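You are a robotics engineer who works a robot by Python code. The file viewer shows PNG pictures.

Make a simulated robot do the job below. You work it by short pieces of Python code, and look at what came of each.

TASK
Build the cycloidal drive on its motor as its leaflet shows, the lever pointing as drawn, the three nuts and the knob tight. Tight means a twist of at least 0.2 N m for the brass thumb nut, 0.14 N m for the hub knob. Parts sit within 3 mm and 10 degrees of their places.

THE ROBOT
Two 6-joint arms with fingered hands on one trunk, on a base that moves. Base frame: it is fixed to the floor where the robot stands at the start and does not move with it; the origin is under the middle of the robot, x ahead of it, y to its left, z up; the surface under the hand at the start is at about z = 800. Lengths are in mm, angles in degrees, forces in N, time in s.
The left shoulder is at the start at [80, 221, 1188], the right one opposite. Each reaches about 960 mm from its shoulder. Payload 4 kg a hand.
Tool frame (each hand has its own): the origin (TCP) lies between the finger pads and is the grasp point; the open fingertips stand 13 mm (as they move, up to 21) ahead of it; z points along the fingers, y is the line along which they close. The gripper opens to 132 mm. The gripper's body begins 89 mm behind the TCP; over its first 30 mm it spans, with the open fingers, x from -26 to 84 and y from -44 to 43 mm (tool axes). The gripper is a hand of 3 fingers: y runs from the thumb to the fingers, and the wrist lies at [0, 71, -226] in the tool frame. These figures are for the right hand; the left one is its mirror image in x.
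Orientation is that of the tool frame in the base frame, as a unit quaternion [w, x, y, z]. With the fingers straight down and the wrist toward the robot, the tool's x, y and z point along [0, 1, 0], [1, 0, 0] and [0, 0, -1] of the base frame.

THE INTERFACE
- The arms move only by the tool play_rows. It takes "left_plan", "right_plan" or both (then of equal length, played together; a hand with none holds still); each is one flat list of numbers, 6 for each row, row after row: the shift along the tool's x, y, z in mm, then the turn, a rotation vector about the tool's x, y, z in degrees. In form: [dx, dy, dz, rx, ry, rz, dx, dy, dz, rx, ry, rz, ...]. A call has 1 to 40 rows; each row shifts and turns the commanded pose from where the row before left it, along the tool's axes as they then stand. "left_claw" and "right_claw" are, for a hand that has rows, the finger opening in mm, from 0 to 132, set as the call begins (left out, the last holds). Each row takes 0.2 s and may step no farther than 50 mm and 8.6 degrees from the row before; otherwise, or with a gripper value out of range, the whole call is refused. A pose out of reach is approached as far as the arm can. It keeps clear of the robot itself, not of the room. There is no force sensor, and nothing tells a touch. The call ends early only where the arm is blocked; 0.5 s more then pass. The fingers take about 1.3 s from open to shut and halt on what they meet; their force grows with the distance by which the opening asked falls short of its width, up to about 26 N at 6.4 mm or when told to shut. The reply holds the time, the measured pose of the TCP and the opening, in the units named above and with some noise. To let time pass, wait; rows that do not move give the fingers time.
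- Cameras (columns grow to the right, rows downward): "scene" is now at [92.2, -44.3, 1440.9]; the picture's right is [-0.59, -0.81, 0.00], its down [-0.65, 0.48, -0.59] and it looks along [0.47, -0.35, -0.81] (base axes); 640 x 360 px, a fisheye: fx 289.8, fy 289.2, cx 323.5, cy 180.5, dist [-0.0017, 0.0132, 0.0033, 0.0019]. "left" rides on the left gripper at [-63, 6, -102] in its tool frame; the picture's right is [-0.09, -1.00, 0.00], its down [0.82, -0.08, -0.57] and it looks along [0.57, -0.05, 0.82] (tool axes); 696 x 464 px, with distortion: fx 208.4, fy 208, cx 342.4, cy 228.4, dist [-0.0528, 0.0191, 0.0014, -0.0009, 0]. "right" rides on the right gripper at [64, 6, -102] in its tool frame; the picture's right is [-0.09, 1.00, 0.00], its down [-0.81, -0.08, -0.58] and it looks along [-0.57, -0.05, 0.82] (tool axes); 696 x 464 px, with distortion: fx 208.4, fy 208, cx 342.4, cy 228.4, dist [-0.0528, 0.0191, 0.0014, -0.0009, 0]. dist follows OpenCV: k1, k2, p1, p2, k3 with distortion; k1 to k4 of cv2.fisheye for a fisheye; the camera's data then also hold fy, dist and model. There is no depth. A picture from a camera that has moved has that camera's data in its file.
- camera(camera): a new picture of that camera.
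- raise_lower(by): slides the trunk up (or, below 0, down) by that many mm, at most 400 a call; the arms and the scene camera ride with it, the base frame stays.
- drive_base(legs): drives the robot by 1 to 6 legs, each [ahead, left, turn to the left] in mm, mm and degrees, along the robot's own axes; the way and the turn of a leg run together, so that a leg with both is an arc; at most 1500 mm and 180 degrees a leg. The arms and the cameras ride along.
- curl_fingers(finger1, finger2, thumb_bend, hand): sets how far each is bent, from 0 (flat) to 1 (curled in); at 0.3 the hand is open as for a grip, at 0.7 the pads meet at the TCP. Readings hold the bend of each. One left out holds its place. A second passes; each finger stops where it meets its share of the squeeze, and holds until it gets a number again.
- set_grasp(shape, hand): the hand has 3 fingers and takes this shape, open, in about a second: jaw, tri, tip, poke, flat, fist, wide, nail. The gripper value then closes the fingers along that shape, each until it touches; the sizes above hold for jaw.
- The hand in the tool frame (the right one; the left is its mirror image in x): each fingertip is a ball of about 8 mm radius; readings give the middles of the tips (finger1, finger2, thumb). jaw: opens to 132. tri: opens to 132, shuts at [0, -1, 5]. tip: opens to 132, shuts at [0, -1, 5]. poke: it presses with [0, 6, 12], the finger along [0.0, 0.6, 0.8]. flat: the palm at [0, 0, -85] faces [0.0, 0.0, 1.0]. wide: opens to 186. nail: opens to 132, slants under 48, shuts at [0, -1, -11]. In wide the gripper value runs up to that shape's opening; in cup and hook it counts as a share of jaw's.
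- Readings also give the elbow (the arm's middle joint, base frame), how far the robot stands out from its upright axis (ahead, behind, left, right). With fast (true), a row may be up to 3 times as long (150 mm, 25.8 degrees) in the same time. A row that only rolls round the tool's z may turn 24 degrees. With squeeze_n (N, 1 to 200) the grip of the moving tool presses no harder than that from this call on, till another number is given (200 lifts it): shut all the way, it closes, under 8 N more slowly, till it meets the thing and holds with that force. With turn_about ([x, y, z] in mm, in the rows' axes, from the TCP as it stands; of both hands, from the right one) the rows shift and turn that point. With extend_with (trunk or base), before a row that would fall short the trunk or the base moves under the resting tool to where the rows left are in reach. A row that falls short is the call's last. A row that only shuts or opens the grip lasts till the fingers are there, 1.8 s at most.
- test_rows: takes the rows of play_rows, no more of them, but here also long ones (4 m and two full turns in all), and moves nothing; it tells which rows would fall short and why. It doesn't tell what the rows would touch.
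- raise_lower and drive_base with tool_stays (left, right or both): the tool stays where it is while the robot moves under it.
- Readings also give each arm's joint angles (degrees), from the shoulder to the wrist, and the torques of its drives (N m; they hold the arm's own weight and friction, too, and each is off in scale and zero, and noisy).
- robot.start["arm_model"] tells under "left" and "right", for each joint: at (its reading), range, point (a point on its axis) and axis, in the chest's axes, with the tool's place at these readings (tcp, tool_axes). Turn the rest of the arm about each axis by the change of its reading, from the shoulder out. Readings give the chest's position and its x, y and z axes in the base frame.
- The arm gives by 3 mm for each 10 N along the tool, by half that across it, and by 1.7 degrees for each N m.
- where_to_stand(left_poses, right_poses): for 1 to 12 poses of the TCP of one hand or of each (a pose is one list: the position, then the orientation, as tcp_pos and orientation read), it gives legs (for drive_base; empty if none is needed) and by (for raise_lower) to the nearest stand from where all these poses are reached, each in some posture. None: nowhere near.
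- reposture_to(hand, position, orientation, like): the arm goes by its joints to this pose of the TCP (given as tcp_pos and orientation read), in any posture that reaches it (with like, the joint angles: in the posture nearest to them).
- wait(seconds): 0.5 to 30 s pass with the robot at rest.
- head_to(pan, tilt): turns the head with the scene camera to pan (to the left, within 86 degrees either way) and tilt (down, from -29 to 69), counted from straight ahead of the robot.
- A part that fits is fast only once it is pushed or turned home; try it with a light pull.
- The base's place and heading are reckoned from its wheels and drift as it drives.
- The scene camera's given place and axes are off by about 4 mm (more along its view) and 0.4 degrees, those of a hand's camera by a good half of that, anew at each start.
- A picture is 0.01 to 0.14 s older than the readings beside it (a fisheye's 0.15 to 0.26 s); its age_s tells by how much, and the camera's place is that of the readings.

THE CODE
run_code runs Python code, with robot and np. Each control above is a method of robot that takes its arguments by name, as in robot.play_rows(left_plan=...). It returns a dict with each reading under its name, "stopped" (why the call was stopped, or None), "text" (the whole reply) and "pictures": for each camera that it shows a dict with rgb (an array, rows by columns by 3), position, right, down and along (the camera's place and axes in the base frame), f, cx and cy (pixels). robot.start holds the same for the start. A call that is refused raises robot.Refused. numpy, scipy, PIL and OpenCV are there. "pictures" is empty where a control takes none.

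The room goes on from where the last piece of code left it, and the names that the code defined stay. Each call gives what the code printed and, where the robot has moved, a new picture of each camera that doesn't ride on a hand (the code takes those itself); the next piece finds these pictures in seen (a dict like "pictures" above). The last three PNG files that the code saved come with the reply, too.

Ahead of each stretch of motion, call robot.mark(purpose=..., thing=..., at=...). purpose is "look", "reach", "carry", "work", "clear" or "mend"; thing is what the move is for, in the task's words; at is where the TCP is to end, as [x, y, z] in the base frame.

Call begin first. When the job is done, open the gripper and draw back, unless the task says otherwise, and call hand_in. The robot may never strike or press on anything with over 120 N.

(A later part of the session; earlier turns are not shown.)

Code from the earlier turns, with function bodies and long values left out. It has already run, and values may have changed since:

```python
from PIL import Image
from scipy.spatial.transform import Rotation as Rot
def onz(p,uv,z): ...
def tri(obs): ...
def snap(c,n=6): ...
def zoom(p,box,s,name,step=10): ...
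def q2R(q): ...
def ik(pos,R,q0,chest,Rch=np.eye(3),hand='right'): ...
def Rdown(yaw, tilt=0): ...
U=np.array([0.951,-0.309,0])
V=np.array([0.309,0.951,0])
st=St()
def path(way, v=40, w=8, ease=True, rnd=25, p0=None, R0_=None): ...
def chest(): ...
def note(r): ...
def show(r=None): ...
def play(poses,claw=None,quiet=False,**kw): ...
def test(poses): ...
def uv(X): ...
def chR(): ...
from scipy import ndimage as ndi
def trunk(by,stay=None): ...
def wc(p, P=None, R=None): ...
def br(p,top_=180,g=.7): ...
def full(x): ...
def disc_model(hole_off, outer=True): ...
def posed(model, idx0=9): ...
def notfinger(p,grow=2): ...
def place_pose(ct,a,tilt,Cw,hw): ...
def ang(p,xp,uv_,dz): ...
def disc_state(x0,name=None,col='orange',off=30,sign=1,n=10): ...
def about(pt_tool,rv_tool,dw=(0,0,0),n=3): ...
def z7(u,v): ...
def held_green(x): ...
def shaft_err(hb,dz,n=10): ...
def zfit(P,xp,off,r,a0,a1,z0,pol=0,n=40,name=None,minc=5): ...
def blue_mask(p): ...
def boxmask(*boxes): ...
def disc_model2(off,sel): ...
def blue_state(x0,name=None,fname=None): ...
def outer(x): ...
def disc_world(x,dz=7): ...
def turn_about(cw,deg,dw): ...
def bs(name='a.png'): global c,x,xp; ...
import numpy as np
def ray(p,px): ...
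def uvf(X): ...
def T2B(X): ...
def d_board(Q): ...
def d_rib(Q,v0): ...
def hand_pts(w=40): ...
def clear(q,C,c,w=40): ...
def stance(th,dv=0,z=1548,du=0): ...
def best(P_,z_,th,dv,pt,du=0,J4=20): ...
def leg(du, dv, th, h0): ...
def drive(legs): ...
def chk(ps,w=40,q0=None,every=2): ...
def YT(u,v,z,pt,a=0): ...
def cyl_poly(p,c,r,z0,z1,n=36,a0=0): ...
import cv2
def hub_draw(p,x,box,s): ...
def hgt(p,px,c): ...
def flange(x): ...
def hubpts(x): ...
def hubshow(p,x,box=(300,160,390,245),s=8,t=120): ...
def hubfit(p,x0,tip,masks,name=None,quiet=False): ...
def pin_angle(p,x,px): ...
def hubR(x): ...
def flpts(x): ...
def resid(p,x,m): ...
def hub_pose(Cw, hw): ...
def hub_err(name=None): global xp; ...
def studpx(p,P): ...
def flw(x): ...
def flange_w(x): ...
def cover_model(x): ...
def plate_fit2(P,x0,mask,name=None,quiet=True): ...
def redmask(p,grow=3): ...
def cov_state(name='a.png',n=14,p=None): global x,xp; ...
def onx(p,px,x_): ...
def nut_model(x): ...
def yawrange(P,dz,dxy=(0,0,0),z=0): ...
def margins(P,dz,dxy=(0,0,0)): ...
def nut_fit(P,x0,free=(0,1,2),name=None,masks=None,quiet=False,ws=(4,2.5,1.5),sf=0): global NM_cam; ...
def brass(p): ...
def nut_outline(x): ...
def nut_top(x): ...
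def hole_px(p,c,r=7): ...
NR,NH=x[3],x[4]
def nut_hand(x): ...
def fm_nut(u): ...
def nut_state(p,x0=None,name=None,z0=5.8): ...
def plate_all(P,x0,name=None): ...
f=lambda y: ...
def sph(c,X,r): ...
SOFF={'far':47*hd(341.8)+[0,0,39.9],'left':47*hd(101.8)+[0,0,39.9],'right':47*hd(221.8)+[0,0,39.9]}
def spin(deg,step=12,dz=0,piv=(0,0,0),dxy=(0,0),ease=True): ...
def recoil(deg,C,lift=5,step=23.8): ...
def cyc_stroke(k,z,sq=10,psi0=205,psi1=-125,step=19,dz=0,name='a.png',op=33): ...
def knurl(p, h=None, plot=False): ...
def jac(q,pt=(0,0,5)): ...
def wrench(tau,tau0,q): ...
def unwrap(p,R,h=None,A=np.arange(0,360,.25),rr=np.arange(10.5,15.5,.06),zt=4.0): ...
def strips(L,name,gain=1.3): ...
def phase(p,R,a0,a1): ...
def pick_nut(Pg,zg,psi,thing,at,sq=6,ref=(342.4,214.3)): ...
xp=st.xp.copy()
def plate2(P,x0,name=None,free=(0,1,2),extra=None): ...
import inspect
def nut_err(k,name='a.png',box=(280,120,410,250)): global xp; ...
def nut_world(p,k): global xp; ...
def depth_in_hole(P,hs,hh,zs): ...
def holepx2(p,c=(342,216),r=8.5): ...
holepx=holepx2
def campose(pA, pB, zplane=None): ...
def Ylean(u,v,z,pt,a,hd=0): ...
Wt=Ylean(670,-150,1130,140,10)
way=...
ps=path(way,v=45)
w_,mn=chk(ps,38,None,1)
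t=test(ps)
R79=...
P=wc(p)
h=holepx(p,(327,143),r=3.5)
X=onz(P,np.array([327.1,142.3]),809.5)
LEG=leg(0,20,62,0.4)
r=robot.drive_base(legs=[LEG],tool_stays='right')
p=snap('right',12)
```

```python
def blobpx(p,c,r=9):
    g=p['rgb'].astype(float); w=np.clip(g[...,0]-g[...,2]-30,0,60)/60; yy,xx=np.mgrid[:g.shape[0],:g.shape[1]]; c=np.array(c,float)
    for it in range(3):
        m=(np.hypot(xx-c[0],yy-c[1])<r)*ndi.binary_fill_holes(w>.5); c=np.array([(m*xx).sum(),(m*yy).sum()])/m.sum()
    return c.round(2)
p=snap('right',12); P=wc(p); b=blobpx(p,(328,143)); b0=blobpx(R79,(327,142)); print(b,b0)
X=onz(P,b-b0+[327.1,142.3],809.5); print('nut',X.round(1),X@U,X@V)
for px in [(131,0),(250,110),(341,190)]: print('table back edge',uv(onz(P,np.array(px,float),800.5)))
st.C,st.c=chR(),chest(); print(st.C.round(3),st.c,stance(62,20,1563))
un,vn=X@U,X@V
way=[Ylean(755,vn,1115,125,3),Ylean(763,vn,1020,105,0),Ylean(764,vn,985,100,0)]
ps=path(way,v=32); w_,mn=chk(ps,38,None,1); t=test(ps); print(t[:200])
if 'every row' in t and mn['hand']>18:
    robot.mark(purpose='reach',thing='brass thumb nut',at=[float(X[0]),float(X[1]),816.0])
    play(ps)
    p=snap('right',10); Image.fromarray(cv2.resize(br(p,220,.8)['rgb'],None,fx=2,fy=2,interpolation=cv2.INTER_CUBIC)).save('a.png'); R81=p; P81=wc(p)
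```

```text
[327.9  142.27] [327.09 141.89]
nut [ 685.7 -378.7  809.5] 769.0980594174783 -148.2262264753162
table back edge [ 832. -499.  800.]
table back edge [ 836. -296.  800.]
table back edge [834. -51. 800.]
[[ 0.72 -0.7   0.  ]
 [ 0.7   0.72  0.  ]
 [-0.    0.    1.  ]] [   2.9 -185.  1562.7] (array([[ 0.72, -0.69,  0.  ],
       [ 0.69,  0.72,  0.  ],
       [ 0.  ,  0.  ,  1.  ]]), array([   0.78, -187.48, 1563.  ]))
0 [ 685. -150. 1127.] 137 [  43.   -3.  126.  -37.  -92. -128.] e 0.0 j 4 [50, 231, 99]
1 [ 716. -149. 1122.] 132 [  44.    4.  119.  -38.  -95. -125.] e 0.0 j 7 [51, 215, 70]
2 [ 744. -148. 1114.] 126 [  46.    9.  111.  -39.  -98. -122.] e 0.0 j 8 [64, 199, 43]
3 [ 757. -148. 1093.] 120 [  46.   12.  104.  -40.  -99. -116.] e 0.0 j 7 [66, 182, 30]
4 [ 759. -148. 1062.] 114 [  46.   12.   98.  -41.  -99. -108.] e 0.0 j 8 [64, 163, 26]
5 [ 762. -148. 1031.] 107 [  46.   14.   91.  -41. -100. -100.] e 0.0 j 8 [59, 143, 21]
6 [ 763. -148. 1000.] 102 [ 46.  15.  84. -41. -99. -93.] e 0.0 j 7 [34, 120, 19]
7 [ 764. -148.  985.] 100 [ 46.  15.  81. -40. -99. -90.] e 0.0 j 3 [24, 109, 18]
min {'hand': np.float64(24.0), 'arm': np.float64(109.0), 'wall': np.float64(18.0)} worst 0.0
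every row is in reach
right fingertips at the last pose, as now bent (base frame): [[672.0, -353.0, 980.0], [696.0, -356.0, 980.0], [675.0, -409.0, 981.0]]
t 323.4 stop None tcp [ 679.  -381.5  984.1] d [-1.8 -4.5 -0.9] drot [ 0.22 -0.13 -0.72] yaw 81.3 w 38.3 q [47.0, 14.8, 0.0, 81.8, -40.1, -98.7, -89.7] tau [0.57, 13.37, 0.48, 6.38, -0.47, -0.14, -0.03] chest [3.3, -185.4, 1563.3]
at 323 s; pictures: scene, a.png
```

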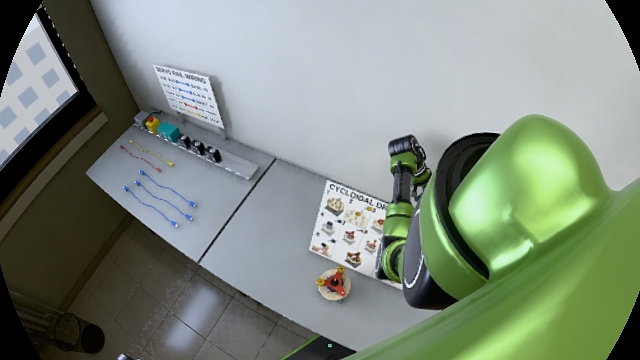

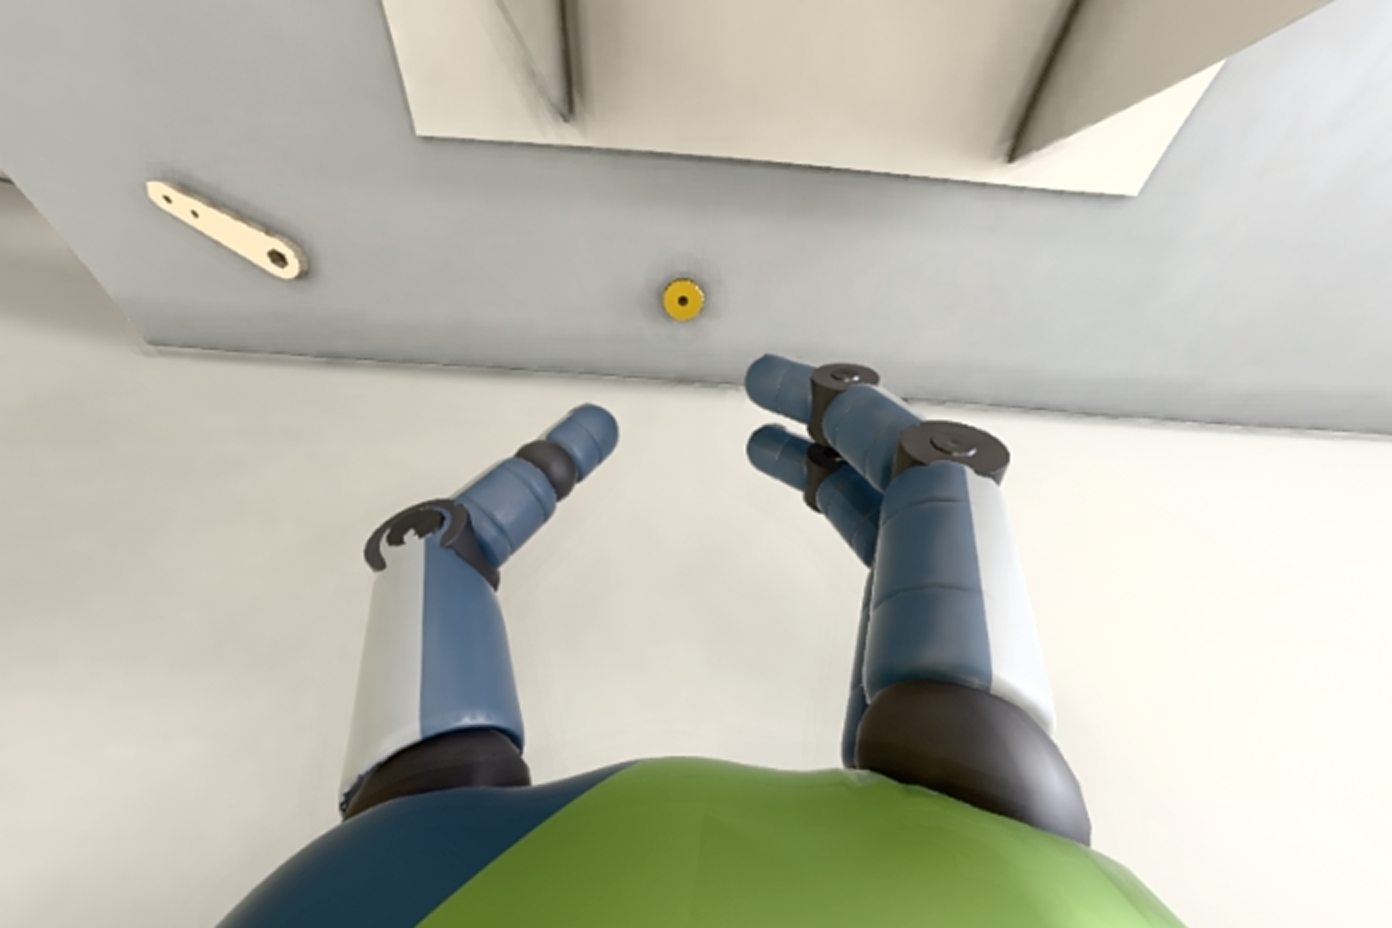

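```python
p=snap('right',12); P=wc(p); b=blobpx(p,(342,150),14); print(b)
X=onz(P,np.array([341.5,150.2]),809.5); print('nut',X.round(1),X@U,X@V)
for px in [(75,172),(341,191),(695,217)]: print('table back edge',uv(onz(P,np.array(px,float),800.5)))
for px in [(208,67),(569,97)]: print('base plate',uv(onz(P,np.array(px,float),803)))
un,vn=X@U,X@V
way=[Ylean(766,vn,940,95,0),Ylean(un,vn,870,92,0),Ylean(un,vn,840,92,0)]
ps=path(way,v=28); w_,mn=chk(ps,38,None,1); t=test(ps); print(t[:200])
if 'every row' in t and mn['hand']>18 and mn['wall']>10:
    play(ps)
    p=snap('right',10); Image.fromarray(cv2.resize(br(p,220,.8)['rgb'],None,fx=2,fy=2,interpolation=cv2.INTER_CUBIC)).save('a.png'); R82=p; P82=wc(p)
```

```text
[341.08 149.46]
nut [ 686.2 -379.   809.5] 769.7184660183158 -148.39058777018485
table back edge [ 831. -531.  800.]
table back edge [ 832. -144.  800.]
table back edge [830. 430. 800.]
base plate [ 692. -302.  803.]
base plate [685. 116. 803.]
0 [ 764. -148.  973.] 99 [ 46.  15.  79. -40. -98. -87.] e 0.0 j 3 [21, 101, 18]
1 [ 766. -148.  949.] 96 [ 47.  17.  73. -40. -96. -82.] e 0.0 j 6 [26, 84, 16]
2 [ 767. -148.  925.] 94 [ 47.  18.  67. -39. -93. -78.] e 0.0 j 6 [26, 68, 15]
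3 [ 768. -148.  900.] 93 [ 47.  19.  61. -39. -90. -74.] e 0.0 j 6 [40, 53, 14]
4 [ 769. -148.  876.] 92 [ 47.  22.  53. -39. -87. -70.] e 0.0 j 8 [54, 40, 13]
5 [ 770. -148.  852.] 92 [ 47.  24.  45. -39. -82. -66.] e 0.0 j 9 [56, 28, 12]
6 [ 770. -148.  840.] 92 [ 47.  26.  39. -40. -79. -64.] e 0.0 j 5 [55, 24, 12]
min {'hand': np.float64(21.0), 'arm': np.float64(24.0), 'wall': np.float64(12.0)} worst 0.0
every row is in reach
right fingertips at the last pose, as now bent (base frame): [[682.0, -353.0, 835.0], [705.0, -360.0, 835.0], [678.0, -409.0, 835.0]]
t 325.2 stop None tcp [ 686.4 -383.7  840.2] d [ 0.3 -4.7  0.2] drot [ 0.21 -0.15 -0.33] yaw 73.7 w 38.3 q [47.4, 25.3, 0.0, 40.9, -39.2, -79.7, -64.8] tau [0.77, 15.23, 0.44, 5.08, -0.46, -0.26, 0.01] chest [3.8, -185.5, 1563.4]
at 325 s; pictures: scene, a.png
```

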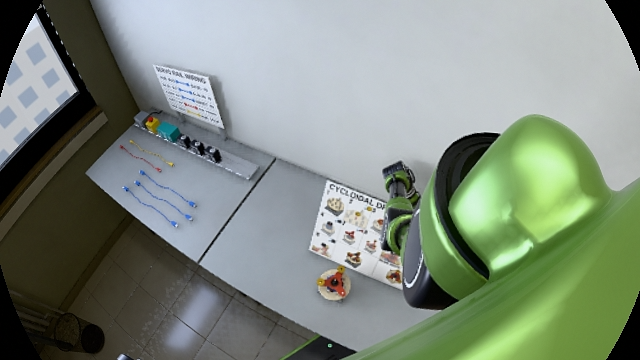

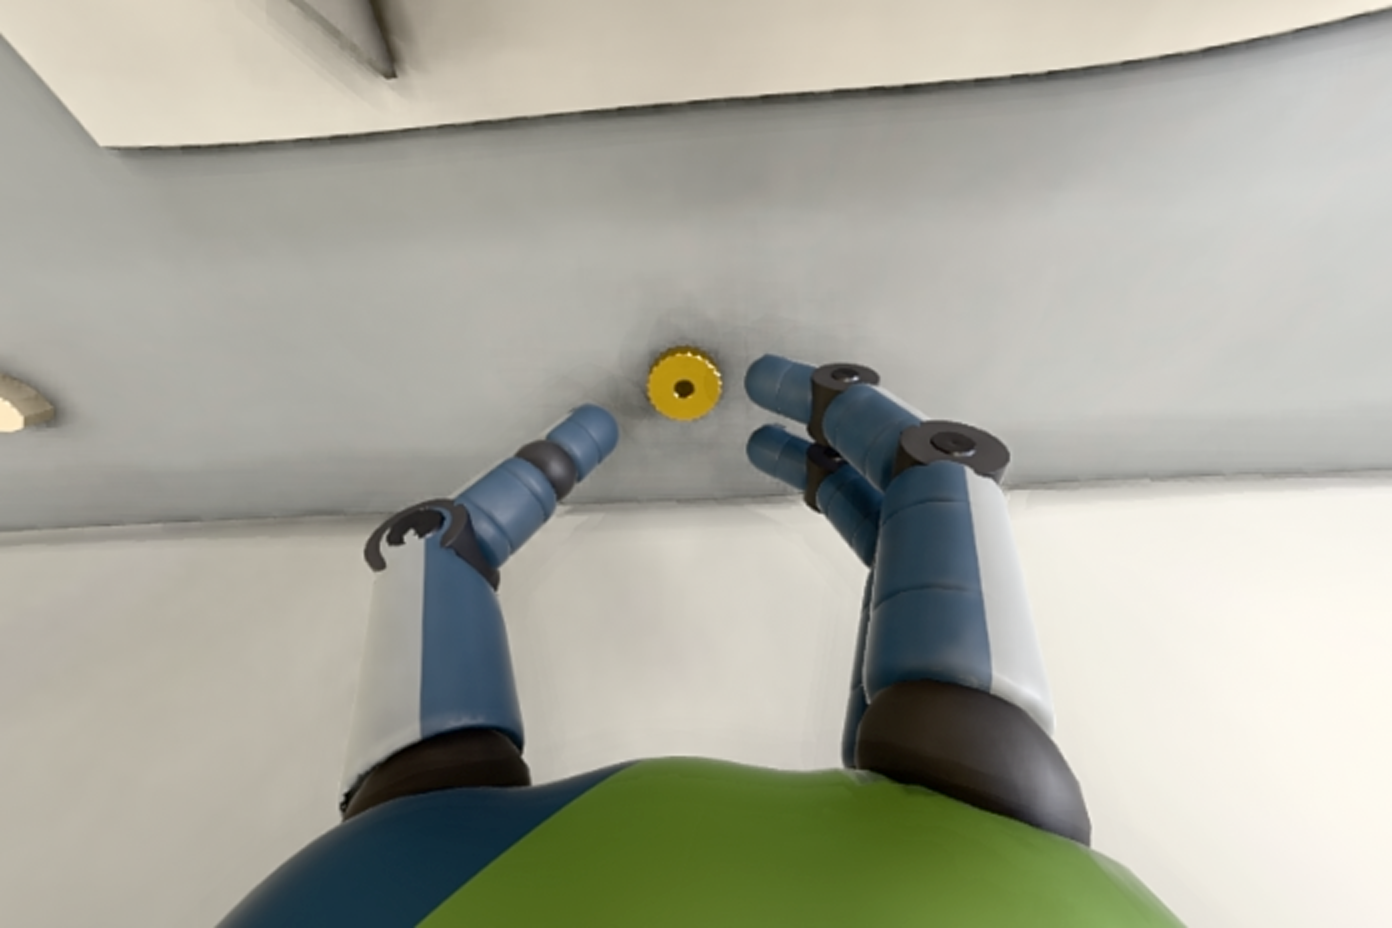

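```python
p=snap('right',16); P=wc(p); h=holepx(p,(342,194),r=7); print(h); X=onz(P,h,809.5); print(X.round(2))
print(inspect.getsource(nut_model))
x=nut_fit(P,np.r_[X[:2],809.5,NR,NH],name='a.png'); print(x)
print(tri([P81,P],[np.array([341.5,150.2]),h]) if True else '')
```

```text
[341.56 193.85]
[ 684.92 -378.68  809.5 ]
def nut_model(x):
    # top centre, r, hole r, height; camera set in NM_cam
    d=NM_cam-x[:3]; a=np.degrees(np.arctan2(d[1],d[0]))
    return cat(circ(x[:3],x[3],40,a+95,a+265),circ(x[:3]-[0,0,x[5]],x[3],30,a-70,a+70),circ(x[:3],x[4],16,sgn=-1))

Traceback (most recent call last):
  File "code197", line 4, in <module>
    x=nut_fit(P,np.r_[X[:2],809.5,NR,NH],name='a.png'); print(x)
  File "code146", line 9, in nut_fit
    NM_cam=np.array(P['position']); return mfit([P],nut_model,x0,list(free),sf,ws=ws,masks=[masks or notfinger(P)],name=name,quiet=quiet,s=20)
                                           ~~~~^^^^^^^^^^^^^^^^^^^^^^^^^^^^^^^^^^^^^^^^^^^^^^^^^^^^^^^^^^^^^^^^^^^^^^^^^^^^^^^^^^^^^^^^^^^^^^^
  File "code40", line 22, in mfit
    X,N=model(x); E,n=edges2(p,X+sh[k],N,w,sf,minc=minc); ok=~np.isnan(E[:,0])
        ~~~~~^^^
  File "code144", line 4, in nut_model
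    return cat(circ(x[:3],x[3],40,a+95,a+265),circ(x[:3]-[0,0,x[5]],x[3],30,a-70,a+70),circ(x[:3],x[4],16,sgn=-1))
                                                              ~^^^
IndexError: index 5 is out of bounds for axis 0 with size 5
at 325 s; pictures: none, as the robot has not moved
```

```python
x=nut_fit(P,np.r_[X[:2],809.5,NR,NH,9.],name='a.png'); print(x,NR,NH)
print(tri([P81,P],[np.array([341.5,150.2]),h]))
```

```text
fit [ 686.06 -379.1   807.12   12.88    3.49    9.  ] sd [0.14 0.07 0.31] n [76] med 0.15
[ 686.06 -379.1   807.12   12.88    3.49    9.  ] 12.876215560828946 3.4921630974194695
Traceback (most recent call last):
  File "code198", line 3, in <module>
    print(tri([P81,P],[np.array([341.5,150.2]),h]))
          ~~~^^^^^^^^^^^^^^^^^^^^^^^^^^^^^^^^^^^^^
TypeError: tri() takes 1 positional argument but 2 were given
at 325 s; pictures: a.png
```

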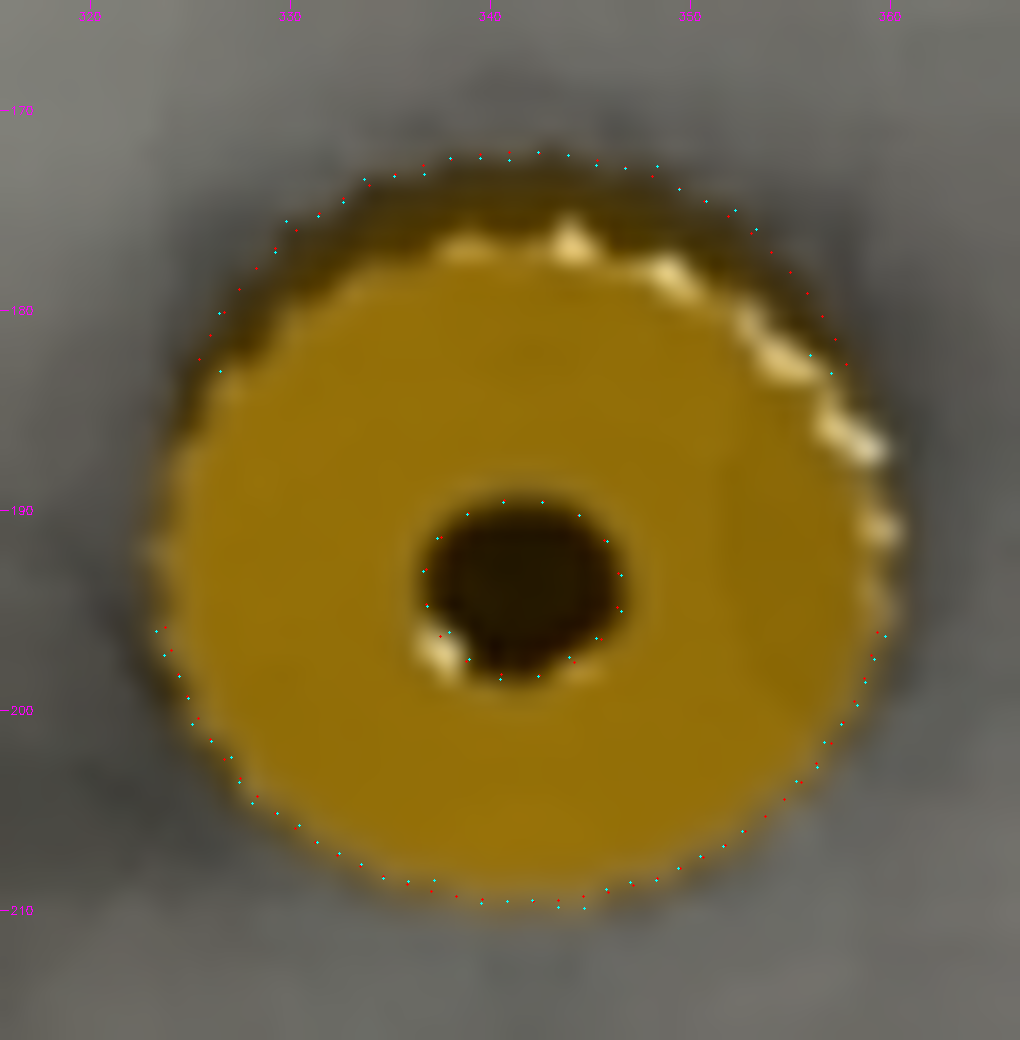

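```python
robot.mark(purpose='reach',thing='brass thumb nut',at=[686.0,-379.1,813.8])
ps=path([(np.array([686.0,-379.1,813.8]),Rdown(74))],v=8); w_,mn=chk(ps,38,None,1); t=test(ps); print(t[:100])
if 'every row' in t:
    p2=pick_nut(np.array([686.0,-379.1]),813.8,74,'brass thumb nut',[338.4,-186.5,912.0])
```

```text
0 [ 770. -148.  837.] 92 [ 47.  27.  38. -40. -79. -63.] e 0.0 j 3 [55, 23, 12]
1 [ 770. -148.  830.] 92 [ 47.  28.  34. -40. -77. -62.] e 0.0 j 4 [55, 22, 12]
2 [ 770. -148.  824.] 92 [ 47.  30.  30. -40. -75. -60.] e 0.0 j 4 [55, 21, 12]
3 [ 770. -149.  817.] 92 [ 47.  32.  24. -41. -72. -58.] e 0.0 j 6 [54, 22, 12]
4 [ 770. -149.  814.] 92 [ 47.  34.  19. -42. -70. -56.] e 0.0 j 5 [54, 24, 12]
min {'hand': np.float64(54.0), 'arm': np.float64(21.0), 'wall': np.float64(12.0)} worst 0.0
every row is in reach
right fingertips at the last pose, as now bent (base frame): [[682.0, -353.0, 
t 326.5 stop None tcp [ 685.6 -383.1  814.6] d [-0.4 -4.   0.8] drot [ 0.11 -0.02 -0.33] yaw 73.7 w 38.4 q [47.4, 31.7, 0.0, 24.4, -40.9, -72.0, -58.1] tau [0.16, 16.44, 0.53, 3.62, -0.31, -0.13, 0.03] chest [3.4, -185.3, 1563.4]
hole [341.47 212.81] off [ 1.1  -0.46  0.  ]
t 327.6 stop None tcp [ 686.5 -382.7  813.9] d [ 1.7 -3.5  0.1] drot [ 0.1  -0.13 -0.44] yaw 73.6 w 23.0 q [47.3, 31.5, 0.0, 24.7, -41.0, -72.2, -58.1] tau [0.1, 15.76, 0.4, 3.33, 0.08, -0.05, -0.02] chest [3.0, -185.5, 1563.4]
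[[12.9, 18.5, 4.1], [-11.5, 20.1, 4.9], [-0.3, -21.7, 4.2]] [342.35 214.04]
t 328.8 stop None tcp [ 684.  -383.3  833.2] d [-0.8 -4.1 -0.6] drot [ 0.32 -0.16 -0.44] yaw 73.6 w 17.7 q [47.3, 26.0, 0.0, 38.5, -39.4, -78.4, -63.7] tau [1.29, 15.64, 0.42, 5.17, -0.45, -0.32, -0.05] chest [3.7, -185.4, 1563.3]
[[12.1, 16.6, 6.1], [-12.3, 16.4, 4.3], [0.8, -16.9, 3.8]] [343.72 213.91]
at 329 s; pictures: scene, b.png
```

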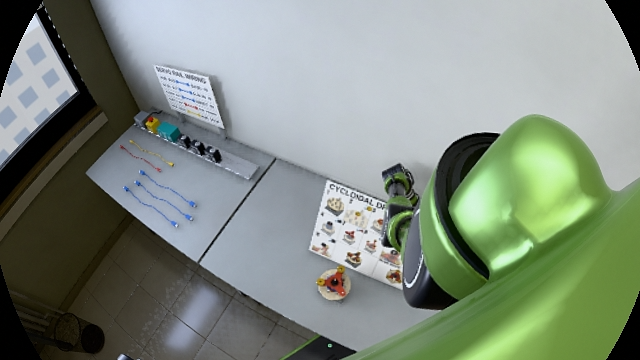

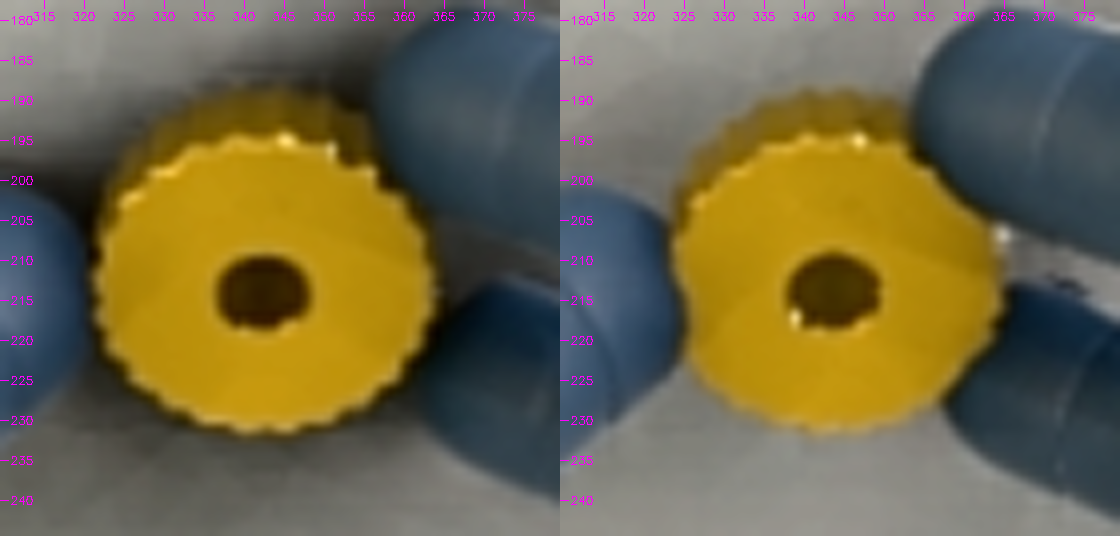

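```python
def marg(P,C,c):
    q=np.array([-55,5,0,80,-20,-60,-150.]); J6=0; J4=999; E=0
    for psi in range(205,-126,-15):
        qn,e=ik(P,Rdown(psi),q,c,C); q=qn; J6=min(J6,q[5]); J4=min(J4,q[3]); E=max(E,e)
    return (round(J6),round(J4),round(E))
RS=np.r_[st.xp[:2]+SOFF['right'][:2],0]; HB=np.r_[st.xp[:2],0]
for du,dv,z in [(-22,0,1587),(-35,0,1587),(-45,0,1575),(-70,0,1563)]:
    C,c=stance(0.4,dv,z,du); c=c+[2.5,2,0]
    out=[marg(RS+[0,0,905],C,c),marg(RS+[0,0,912],C,c),marg(HB+[0,0,914],C,c),marg(HB+[0,0,920],C,c)]
    for Pp in ([293,-587,815],[409.4,-514,815]):
        q,e=ik(np.array(Pp,float),Rdown(132),[0,20,0,40,-20,-60,-100],c,C); out.append((round(q[3]),round(e)))
    print(du,dv,z,out)
```

```text
-22 0 1587 [(-115, 52, 0), (-115, 53, 5), (-109, 34, 0), (-110, 37, 0), (75, 0), (57, 0)]
-35 0 1587 [(-114, 49, 0), (-115, 51, 1), (-106, 28, 0), (-108, 32, 0), (73, 0), (54, 0)]
-45 0 1575 [(-115, 50, 2), (-115, 50, 8), (-108, 31, 0), (-110, 34, 0), (75, 0), (56, 0)]
-70 0 1563 [(-115, 47, 3), (-115, 46, 9), (-107, 25, 0), (-109, 29, 0), (74, 0), (53, 0)]
at 329 s; pictures: none, as the robot has not moved
```

```python
un,vn=st.p@U,st.p@V
way=[Ylean(767,vn,940,95,0),Ylean(765,vn,1020,105,0),Ylean(757,vn,1118,125,2),Ylean(640,-140,1128,146,4)]
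ps=path(way,v=36); w_,mn=chk(ps,20,None,1); t=test(ps); print(t[:100])
if 'every row' in t and mn['hand']>18 and mn['wall']>10:
    robot.mark(purpose='carry',thing='brass thumb nut',at=[338.4,-186.5,912.0])
    play(ps); p=snap('right',6); h=holepx(p); print(h,st.r['right_fingertips'])
    if abs(h[1]-213.9)<1.0 and st.r['right_width']>16:
        LEG2=leg(-38,-20,-62,62.4); print(LEG2)
        r=robot.drive_base(legs=[LEG2],tool_stays='right'); note(r); show(); print(r['robot x, y, heading'],r['stands out'])
        p=snap('right',6); print(holepx(p),st.r['right_fingertips'])
    Image.fromarray(cv2.resize(br(p,220,.8)['rgb'],None,fx=2,fy=2,interpolation=cv2.INTER_CUBIC)).save('a.png')
```

```text
0 [ 768. -149.  851.] 92 [ 47.  24.  45. -39. -82. -67.] e 0.0 j 6 [54, 26, 14]
1 [ 768. -149.  884.] 93 [ 47.  20.  57. -39. -87. -72.] e 0.0 j 12 [48, 42, 14]
2 [ 767. -149.  918.] 94 [ 47.  18.  66. -39. -92. -77.] e 0.0 j 9 [30, 63, 15]
3 [ 767. -149.  951.] 96 [ 47.  17.  73. -40. -96. -83.] e 0.0 j 8 [28, 86, 15]
4 [ 766. -149.  985.] 101 [ 47.  15.  81. -40. -98. -90.] e 0.0 j 7 [25, 109, 16]
5 [ 765. -149. 1018.] 105 [  46.   14.   87.  -41. -100.  -97.] e 0.0 j 7 [49, 134, 17]
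6 [ 762. -149. 1052.] 111 [  46.   13.   95.  -41. -100. -106.] e 0.0 j 8 [64, 156, 21]
7 [ 760. -149. 1085.] 118 [  46.   13.  101.  -40. -100. -114.] e 0.0 j 8 [71, 177, 25]
8 [ 751. -149. 1113.] 125 [  46.   11.  108.  -39.  -99. -122.] e 0.0 j 8 [74, 193, 35]
9 [ 723. -146. 1121.] 131 [  45.    7.  115.  -37.  -98. -127.] e 0.0 j 7 [59, 209, 60]
10 [ 690. -144. 1124.] 137 [  43.    1.  122.  -36.  -97. -131.] e 0.0 j 7 [50, 224, 90]
11 [ 657. -141. 1127.] 143 [  42.   -4.  129.  -34.  -95. -134.] e 0.0 j 6 [54, 241, 121]
12 [ 640. -140. 1128.] 146 [  41.   -7.  132.  -33.  -94. -135.] e 0.0 j 3 [57, 249, 137]
min {'hand': np.float64(25.0), 'arm': np.float64(26.0), 'wall': np.float64(14.0)} worst 0.0
every row is in reach
right fingertips at the last pose, as now bent (base frame): [[545.0, -328.0, 
t 332.4 stop None tcp [ 564.1 -334.1 1127.3] d [-1.3 -3.2 -0.7] drot [ 0.32 -0.16 -0.76] yaw 127.2 w 17.7 q [41.6, -7.3, 0.0, 132.0, -32.9, -93.9, -135.4] tau [0.29, 5.58, 0.31, 5.52, -0.39, 0.44, 0.05] chest [2.3, -184.6, 1563.8]
[343.74 214.49] [[11.6, 16.3, 4.5], [-12.3, 16.4, 4.3], [-0.1, -18.0, 3.9]]
[-45.01968693588085, 2.8651054450738864, -62.0]
t 341.5 stop None tcp [ 567.2 -331.7 1126.6] d [ 1.8 -0.8 -1.4] drot [ 0.24  0.05 -0.51] yaw 127.4 w 17.8 q [-33.7, 31.1, 0.0, 80.1, -38.7, -90.2, -118.1] tau [0.36, 19.46, 0.56, 5.95, -0.5, 0.28, 0.04] chest [-38.2, -192.8, 1562.8]
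[-35.4, -192.1, -17.7] [674.0, 290.0, 448.0, 319.0]
[342.98 214.67] [[11.6, 16.3, 4.5], [-12.3, 16.4, 4.3], [-0.1, -18.0, 3.9]]
at 341 s; pictures: scene, a.png
```

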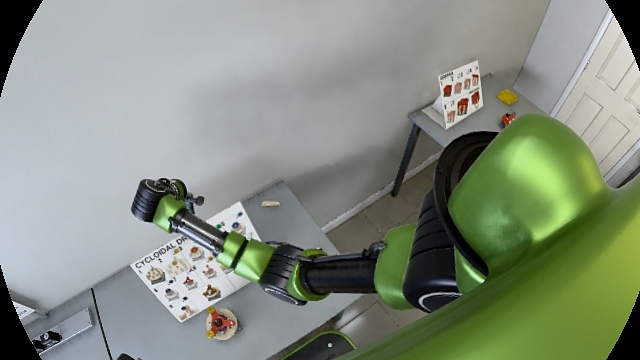

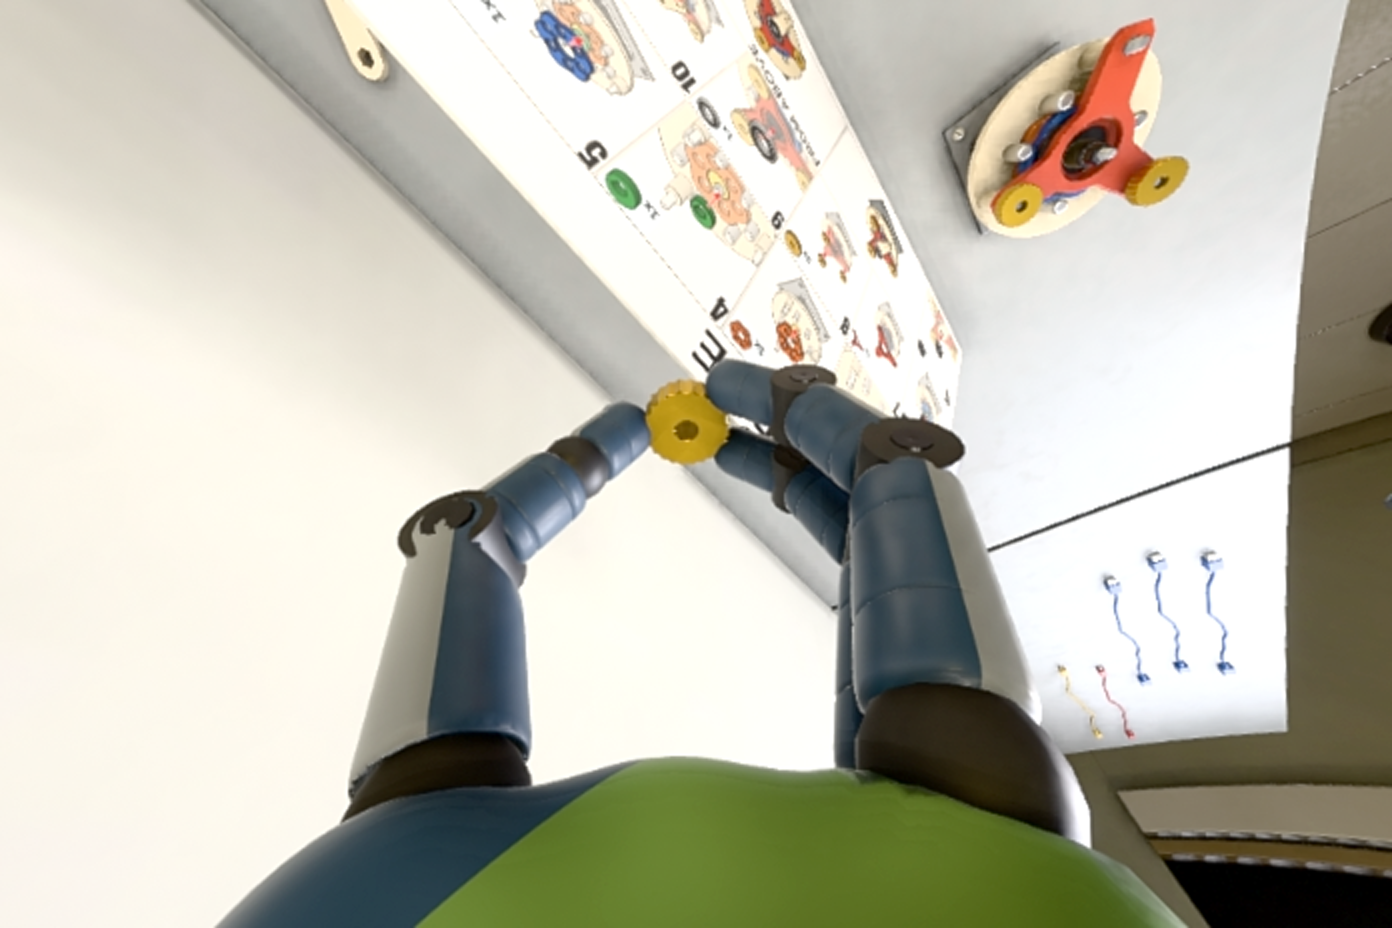

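```python
robot.mark(purpose='carry',thing='brass thumb nut',at=[338.4,-186.5,925.0])
r=trunk(23.5)
# re-anchor my commanded pose to the readings (offsets as before the drive)
T=np.mean([st.log[-1]['right_tcp_pos'],np.array(st.log[-2]['right_tcp_pos'])+[0,0,23.5]],0); Q=Rot.from_matrix(np.array([q2R(l['right_orientation']) for l in st.log[-2:]])).mean().as_matrix()
st.p=T-np.array([-0.2,-3.0,-0.5]); st.R=Rot.from_rotvec(np.radians([0.1,0.0,0.31])).as_matrix()@Q
st.C,st.c=chR(),chest()
RS=st.xp[:2]+SOFF['right'][:2]
way=[Ylean(545,-118,1115,165,2),Ylean(440,-88,1010,200,0),(np.r_[RS,950],Rdown(200)),(np.r_[RS,928],Rdown(203))]
ps=path(way,v=42); w_,mn=chk(ps,20,None,2); t=test(ps); print(t[:100])
if 'every row' in t and mn['hand']>18:
    play(ps); e=nut_err('right'); print(st.r['right_fingertips'])
    Image.fromarray(cv2.resize(br(st.last,220,.8)['rgb'],None,fx=2,fy=2,interpolation=cv2.INTER_CUBIC)).save('b.png')
```

```text
t 342.6 stop None tcp [ 566.7 -330.7 1150.1] d [ 1.3  0.2 -1.4] drot [ 0.24  0.05 -0.51] yaw 127.4 w 17.8 q [-33.7, 31.1, 0.0, 80.1, -38.7, -90.2, -118.1] tau [0.88, 19.42, 0.5, 6.1, -0.48, 0.24, 0.01] chest [-36.8, -192.5, 1586.1]
0 [ 622. -133. 1144.] 149 [ -35.   29.   83.  -38.  -89. -121.] e 0.0 j 3 [73, 270, 153]
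2 [ 549. -119. 1115.] 164 [ -40.   18.   94.  -33.  -86. -129.] e 0.0 j 5 [87, 278, 221]
4 [ 500. -105. 1070.] 180 [ -43.   11.   97.  -28.  -77. -137.] e 0.0 j 5 [100, 274, 270]
6 [ 454.  -92. 1024.] 195 [ -47.    5.   97.  -22.  -68. -146.] e 0.0 j 5 [115, 275, 315]
8 [404. -79. 975.] 211 [ -51.    0.   94.  -16.  -57. -155.] e 0.0 j 5 [135, 285, 367]
10 [379. -73. 928.] 221 [ -53.   -1.   88.  -10.  -48. -164.] e 0.0 j 4 [136, 276, 381]
min {'hand': np.float64(72.0), 'arm': np.float64(270.0), 'wall': np.float64(153.0)} worst 0.0
every row is in reach
right fingertips at the last pose, as now bent (base frame): [[328.0, -208.0, 
t 346.0 stop None tcp [ 337.7 -189.9  926.5] d [-0.7 -3.4 -1.5] drot [-0.22 -0.13 -0.57] yaw 202.4 w 17.8 q [-52.6, -1.7, 0.0, 88.5, -11.1, -47.9, -163.0] tau [1.12, 8.82, 0.48, 6.83, -0.05, 0.35, -0.05] chest [-37.8, -192.1, 1585.7]
plate [ 374.45 -152.18  857.84] nut bottom - stud top [-1.14 -3.06 16.96] hole px [342.92 215.18]
[[11.6, 16.3, 4.5], [-12.3, 16.4, 4.3], [-0.1, -18.0, 3.9]]
at 346 s; pictures: scene, a.png, b.png
```

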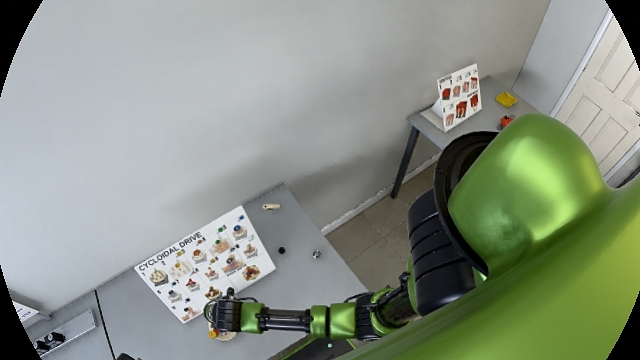

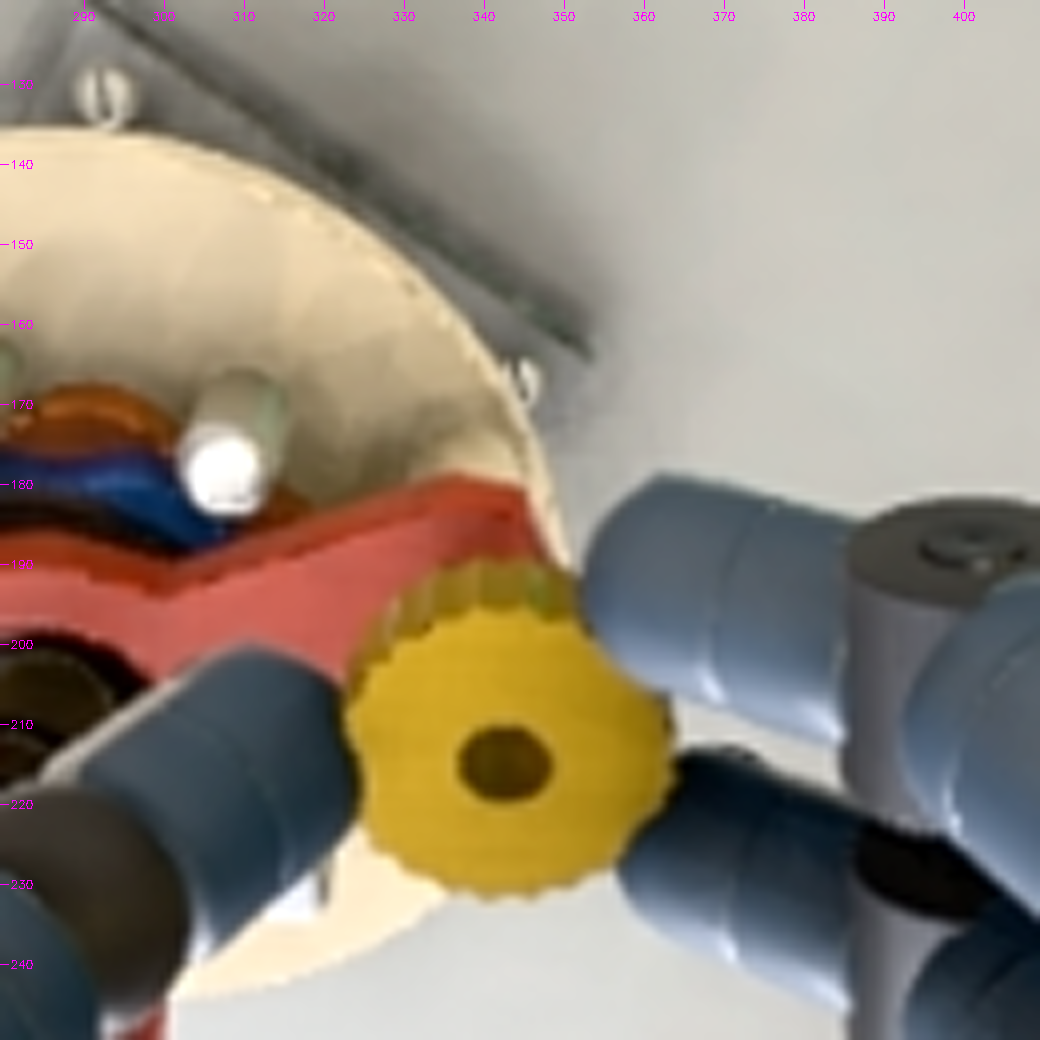

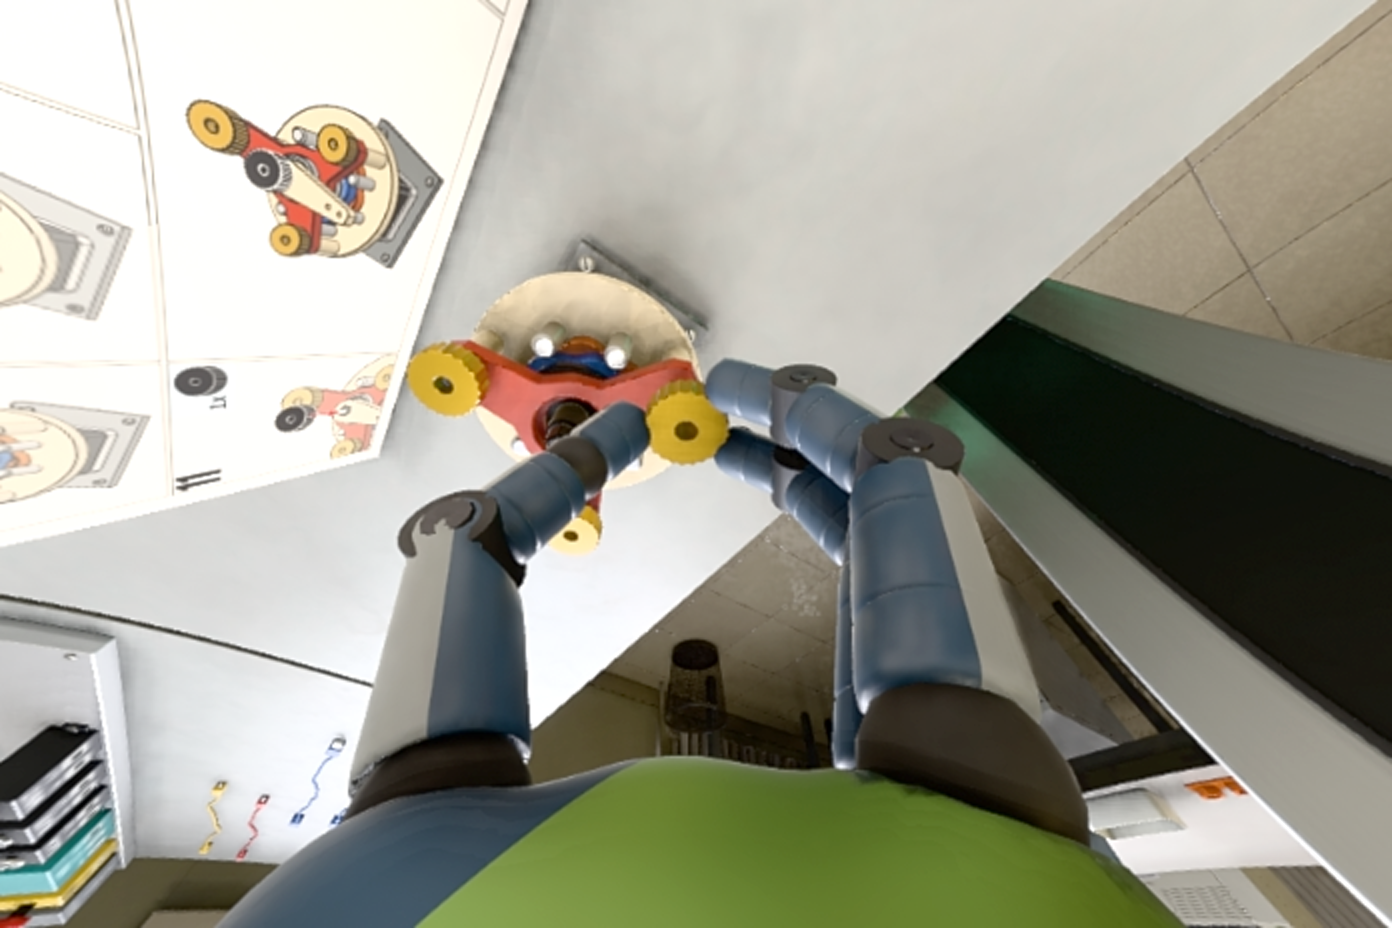

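```python
p=st.last; P=wc(p); xq=plate2(P,xp,name='a.png')
for k,c in (('far',(222,192)),('left',(285,268))):
    h=holepx(p,c,r=7); X=onz(P,h,xq[2]+42.6); print(k,h,(X-xq[:3]-SOFF[k]).round(2), np.degrees(np.arctan2(*(X-xq[:3])[1::-1])).round(2))
zoom(br(p,220,.9),(195,160,310,290),8,'b.png')
```

```text
far [221.29 192.04] [0.41 0.24 2.7 ] -17.77
left [276.45 256.56] [  9.08 -10.41   2.7 ] 90.86
at 346 s; pictures: a.png, b.png
```

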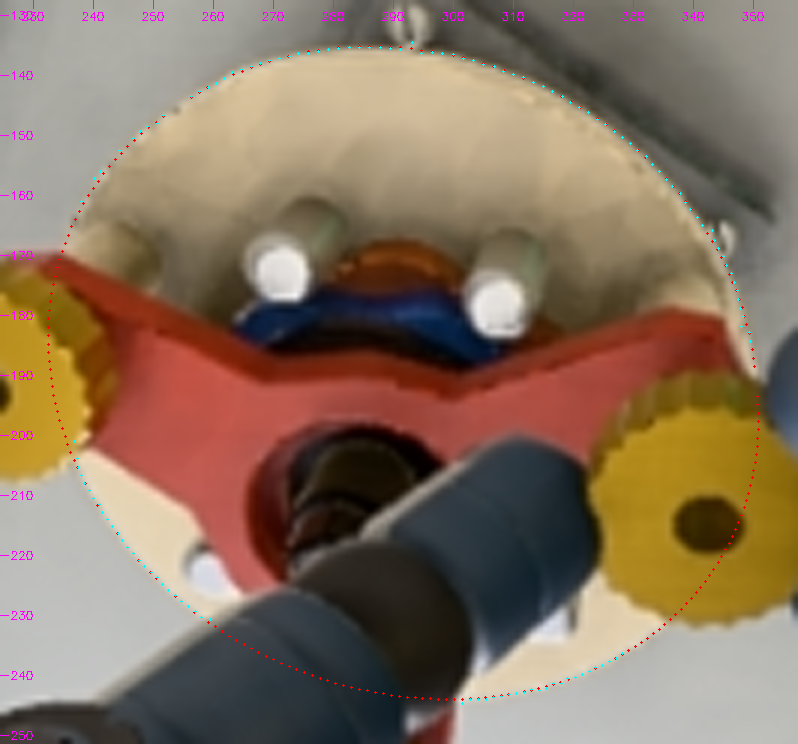

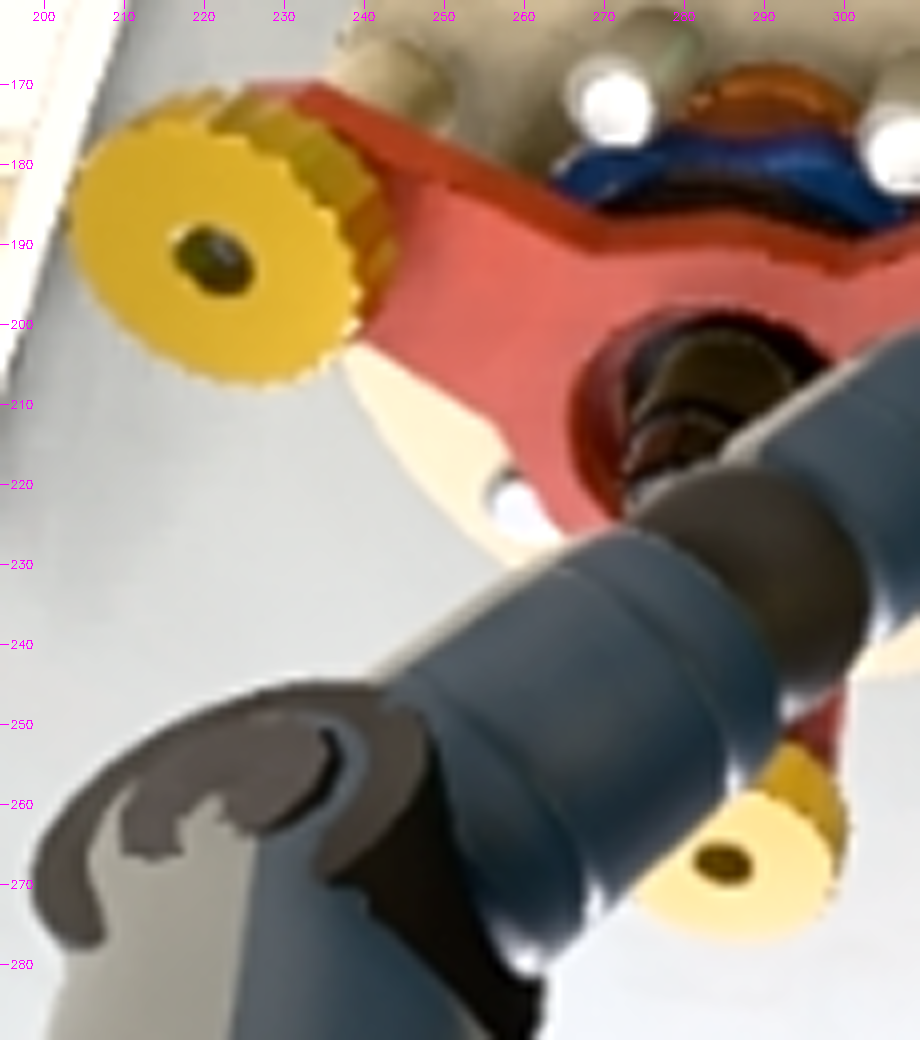

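```python
X=onz(P,np.array([284.9,267.5]),xq[2]+42.6); print((X-xq[:3]-SOFF['left']).round(2), np.degrees(np.arctan2(*(X-xq[:3])[1::-1])).round(2))
NB=np.array([-0.3,0.2,13.3])
tgt=xq[:3]+SOFF['right']+[0.1,-0.1,3.0]-st.R@NB
robot.mark(purpose='carry',thing='brass thumb nut',at=[float(tgt[0]),float(tgt[1]),909.0])
play(path([(tgt+[0,0,6],st.R),(tgt,st.R)],v=6)); e=nut_err('right'); print(st.r['right_fingertips'])
```

```text
[0.03 0.78 2.7 ] 101.57
t 347.5 stop None tcp [ 340.2 -184.   911.2] d [-0.6 -3.2  0.2] drot [-0.22 -0.13 -0.57] yaw 202.4 w 17.8 q [-53.0, -0.4, 0.0, 84.3, -12.0, -45.2, -161.7] tau [0.76, 9.82, 0.33, 6.26, -0.18, 0.52, 0.02] chest [-37.8, -192.0, 1585.7]
plate [ 375.27 -148.74  854.06] nut bottom - stud top [ 0.23 -0.56  3.7 ] hole px [343.05 215.12]
[[11.6, 16.3, 4.5], [-12.3, 16.4, 4.3], [-0.1, -18.0, 3.9]]
at 348 s; pictures: scene, a.png
```

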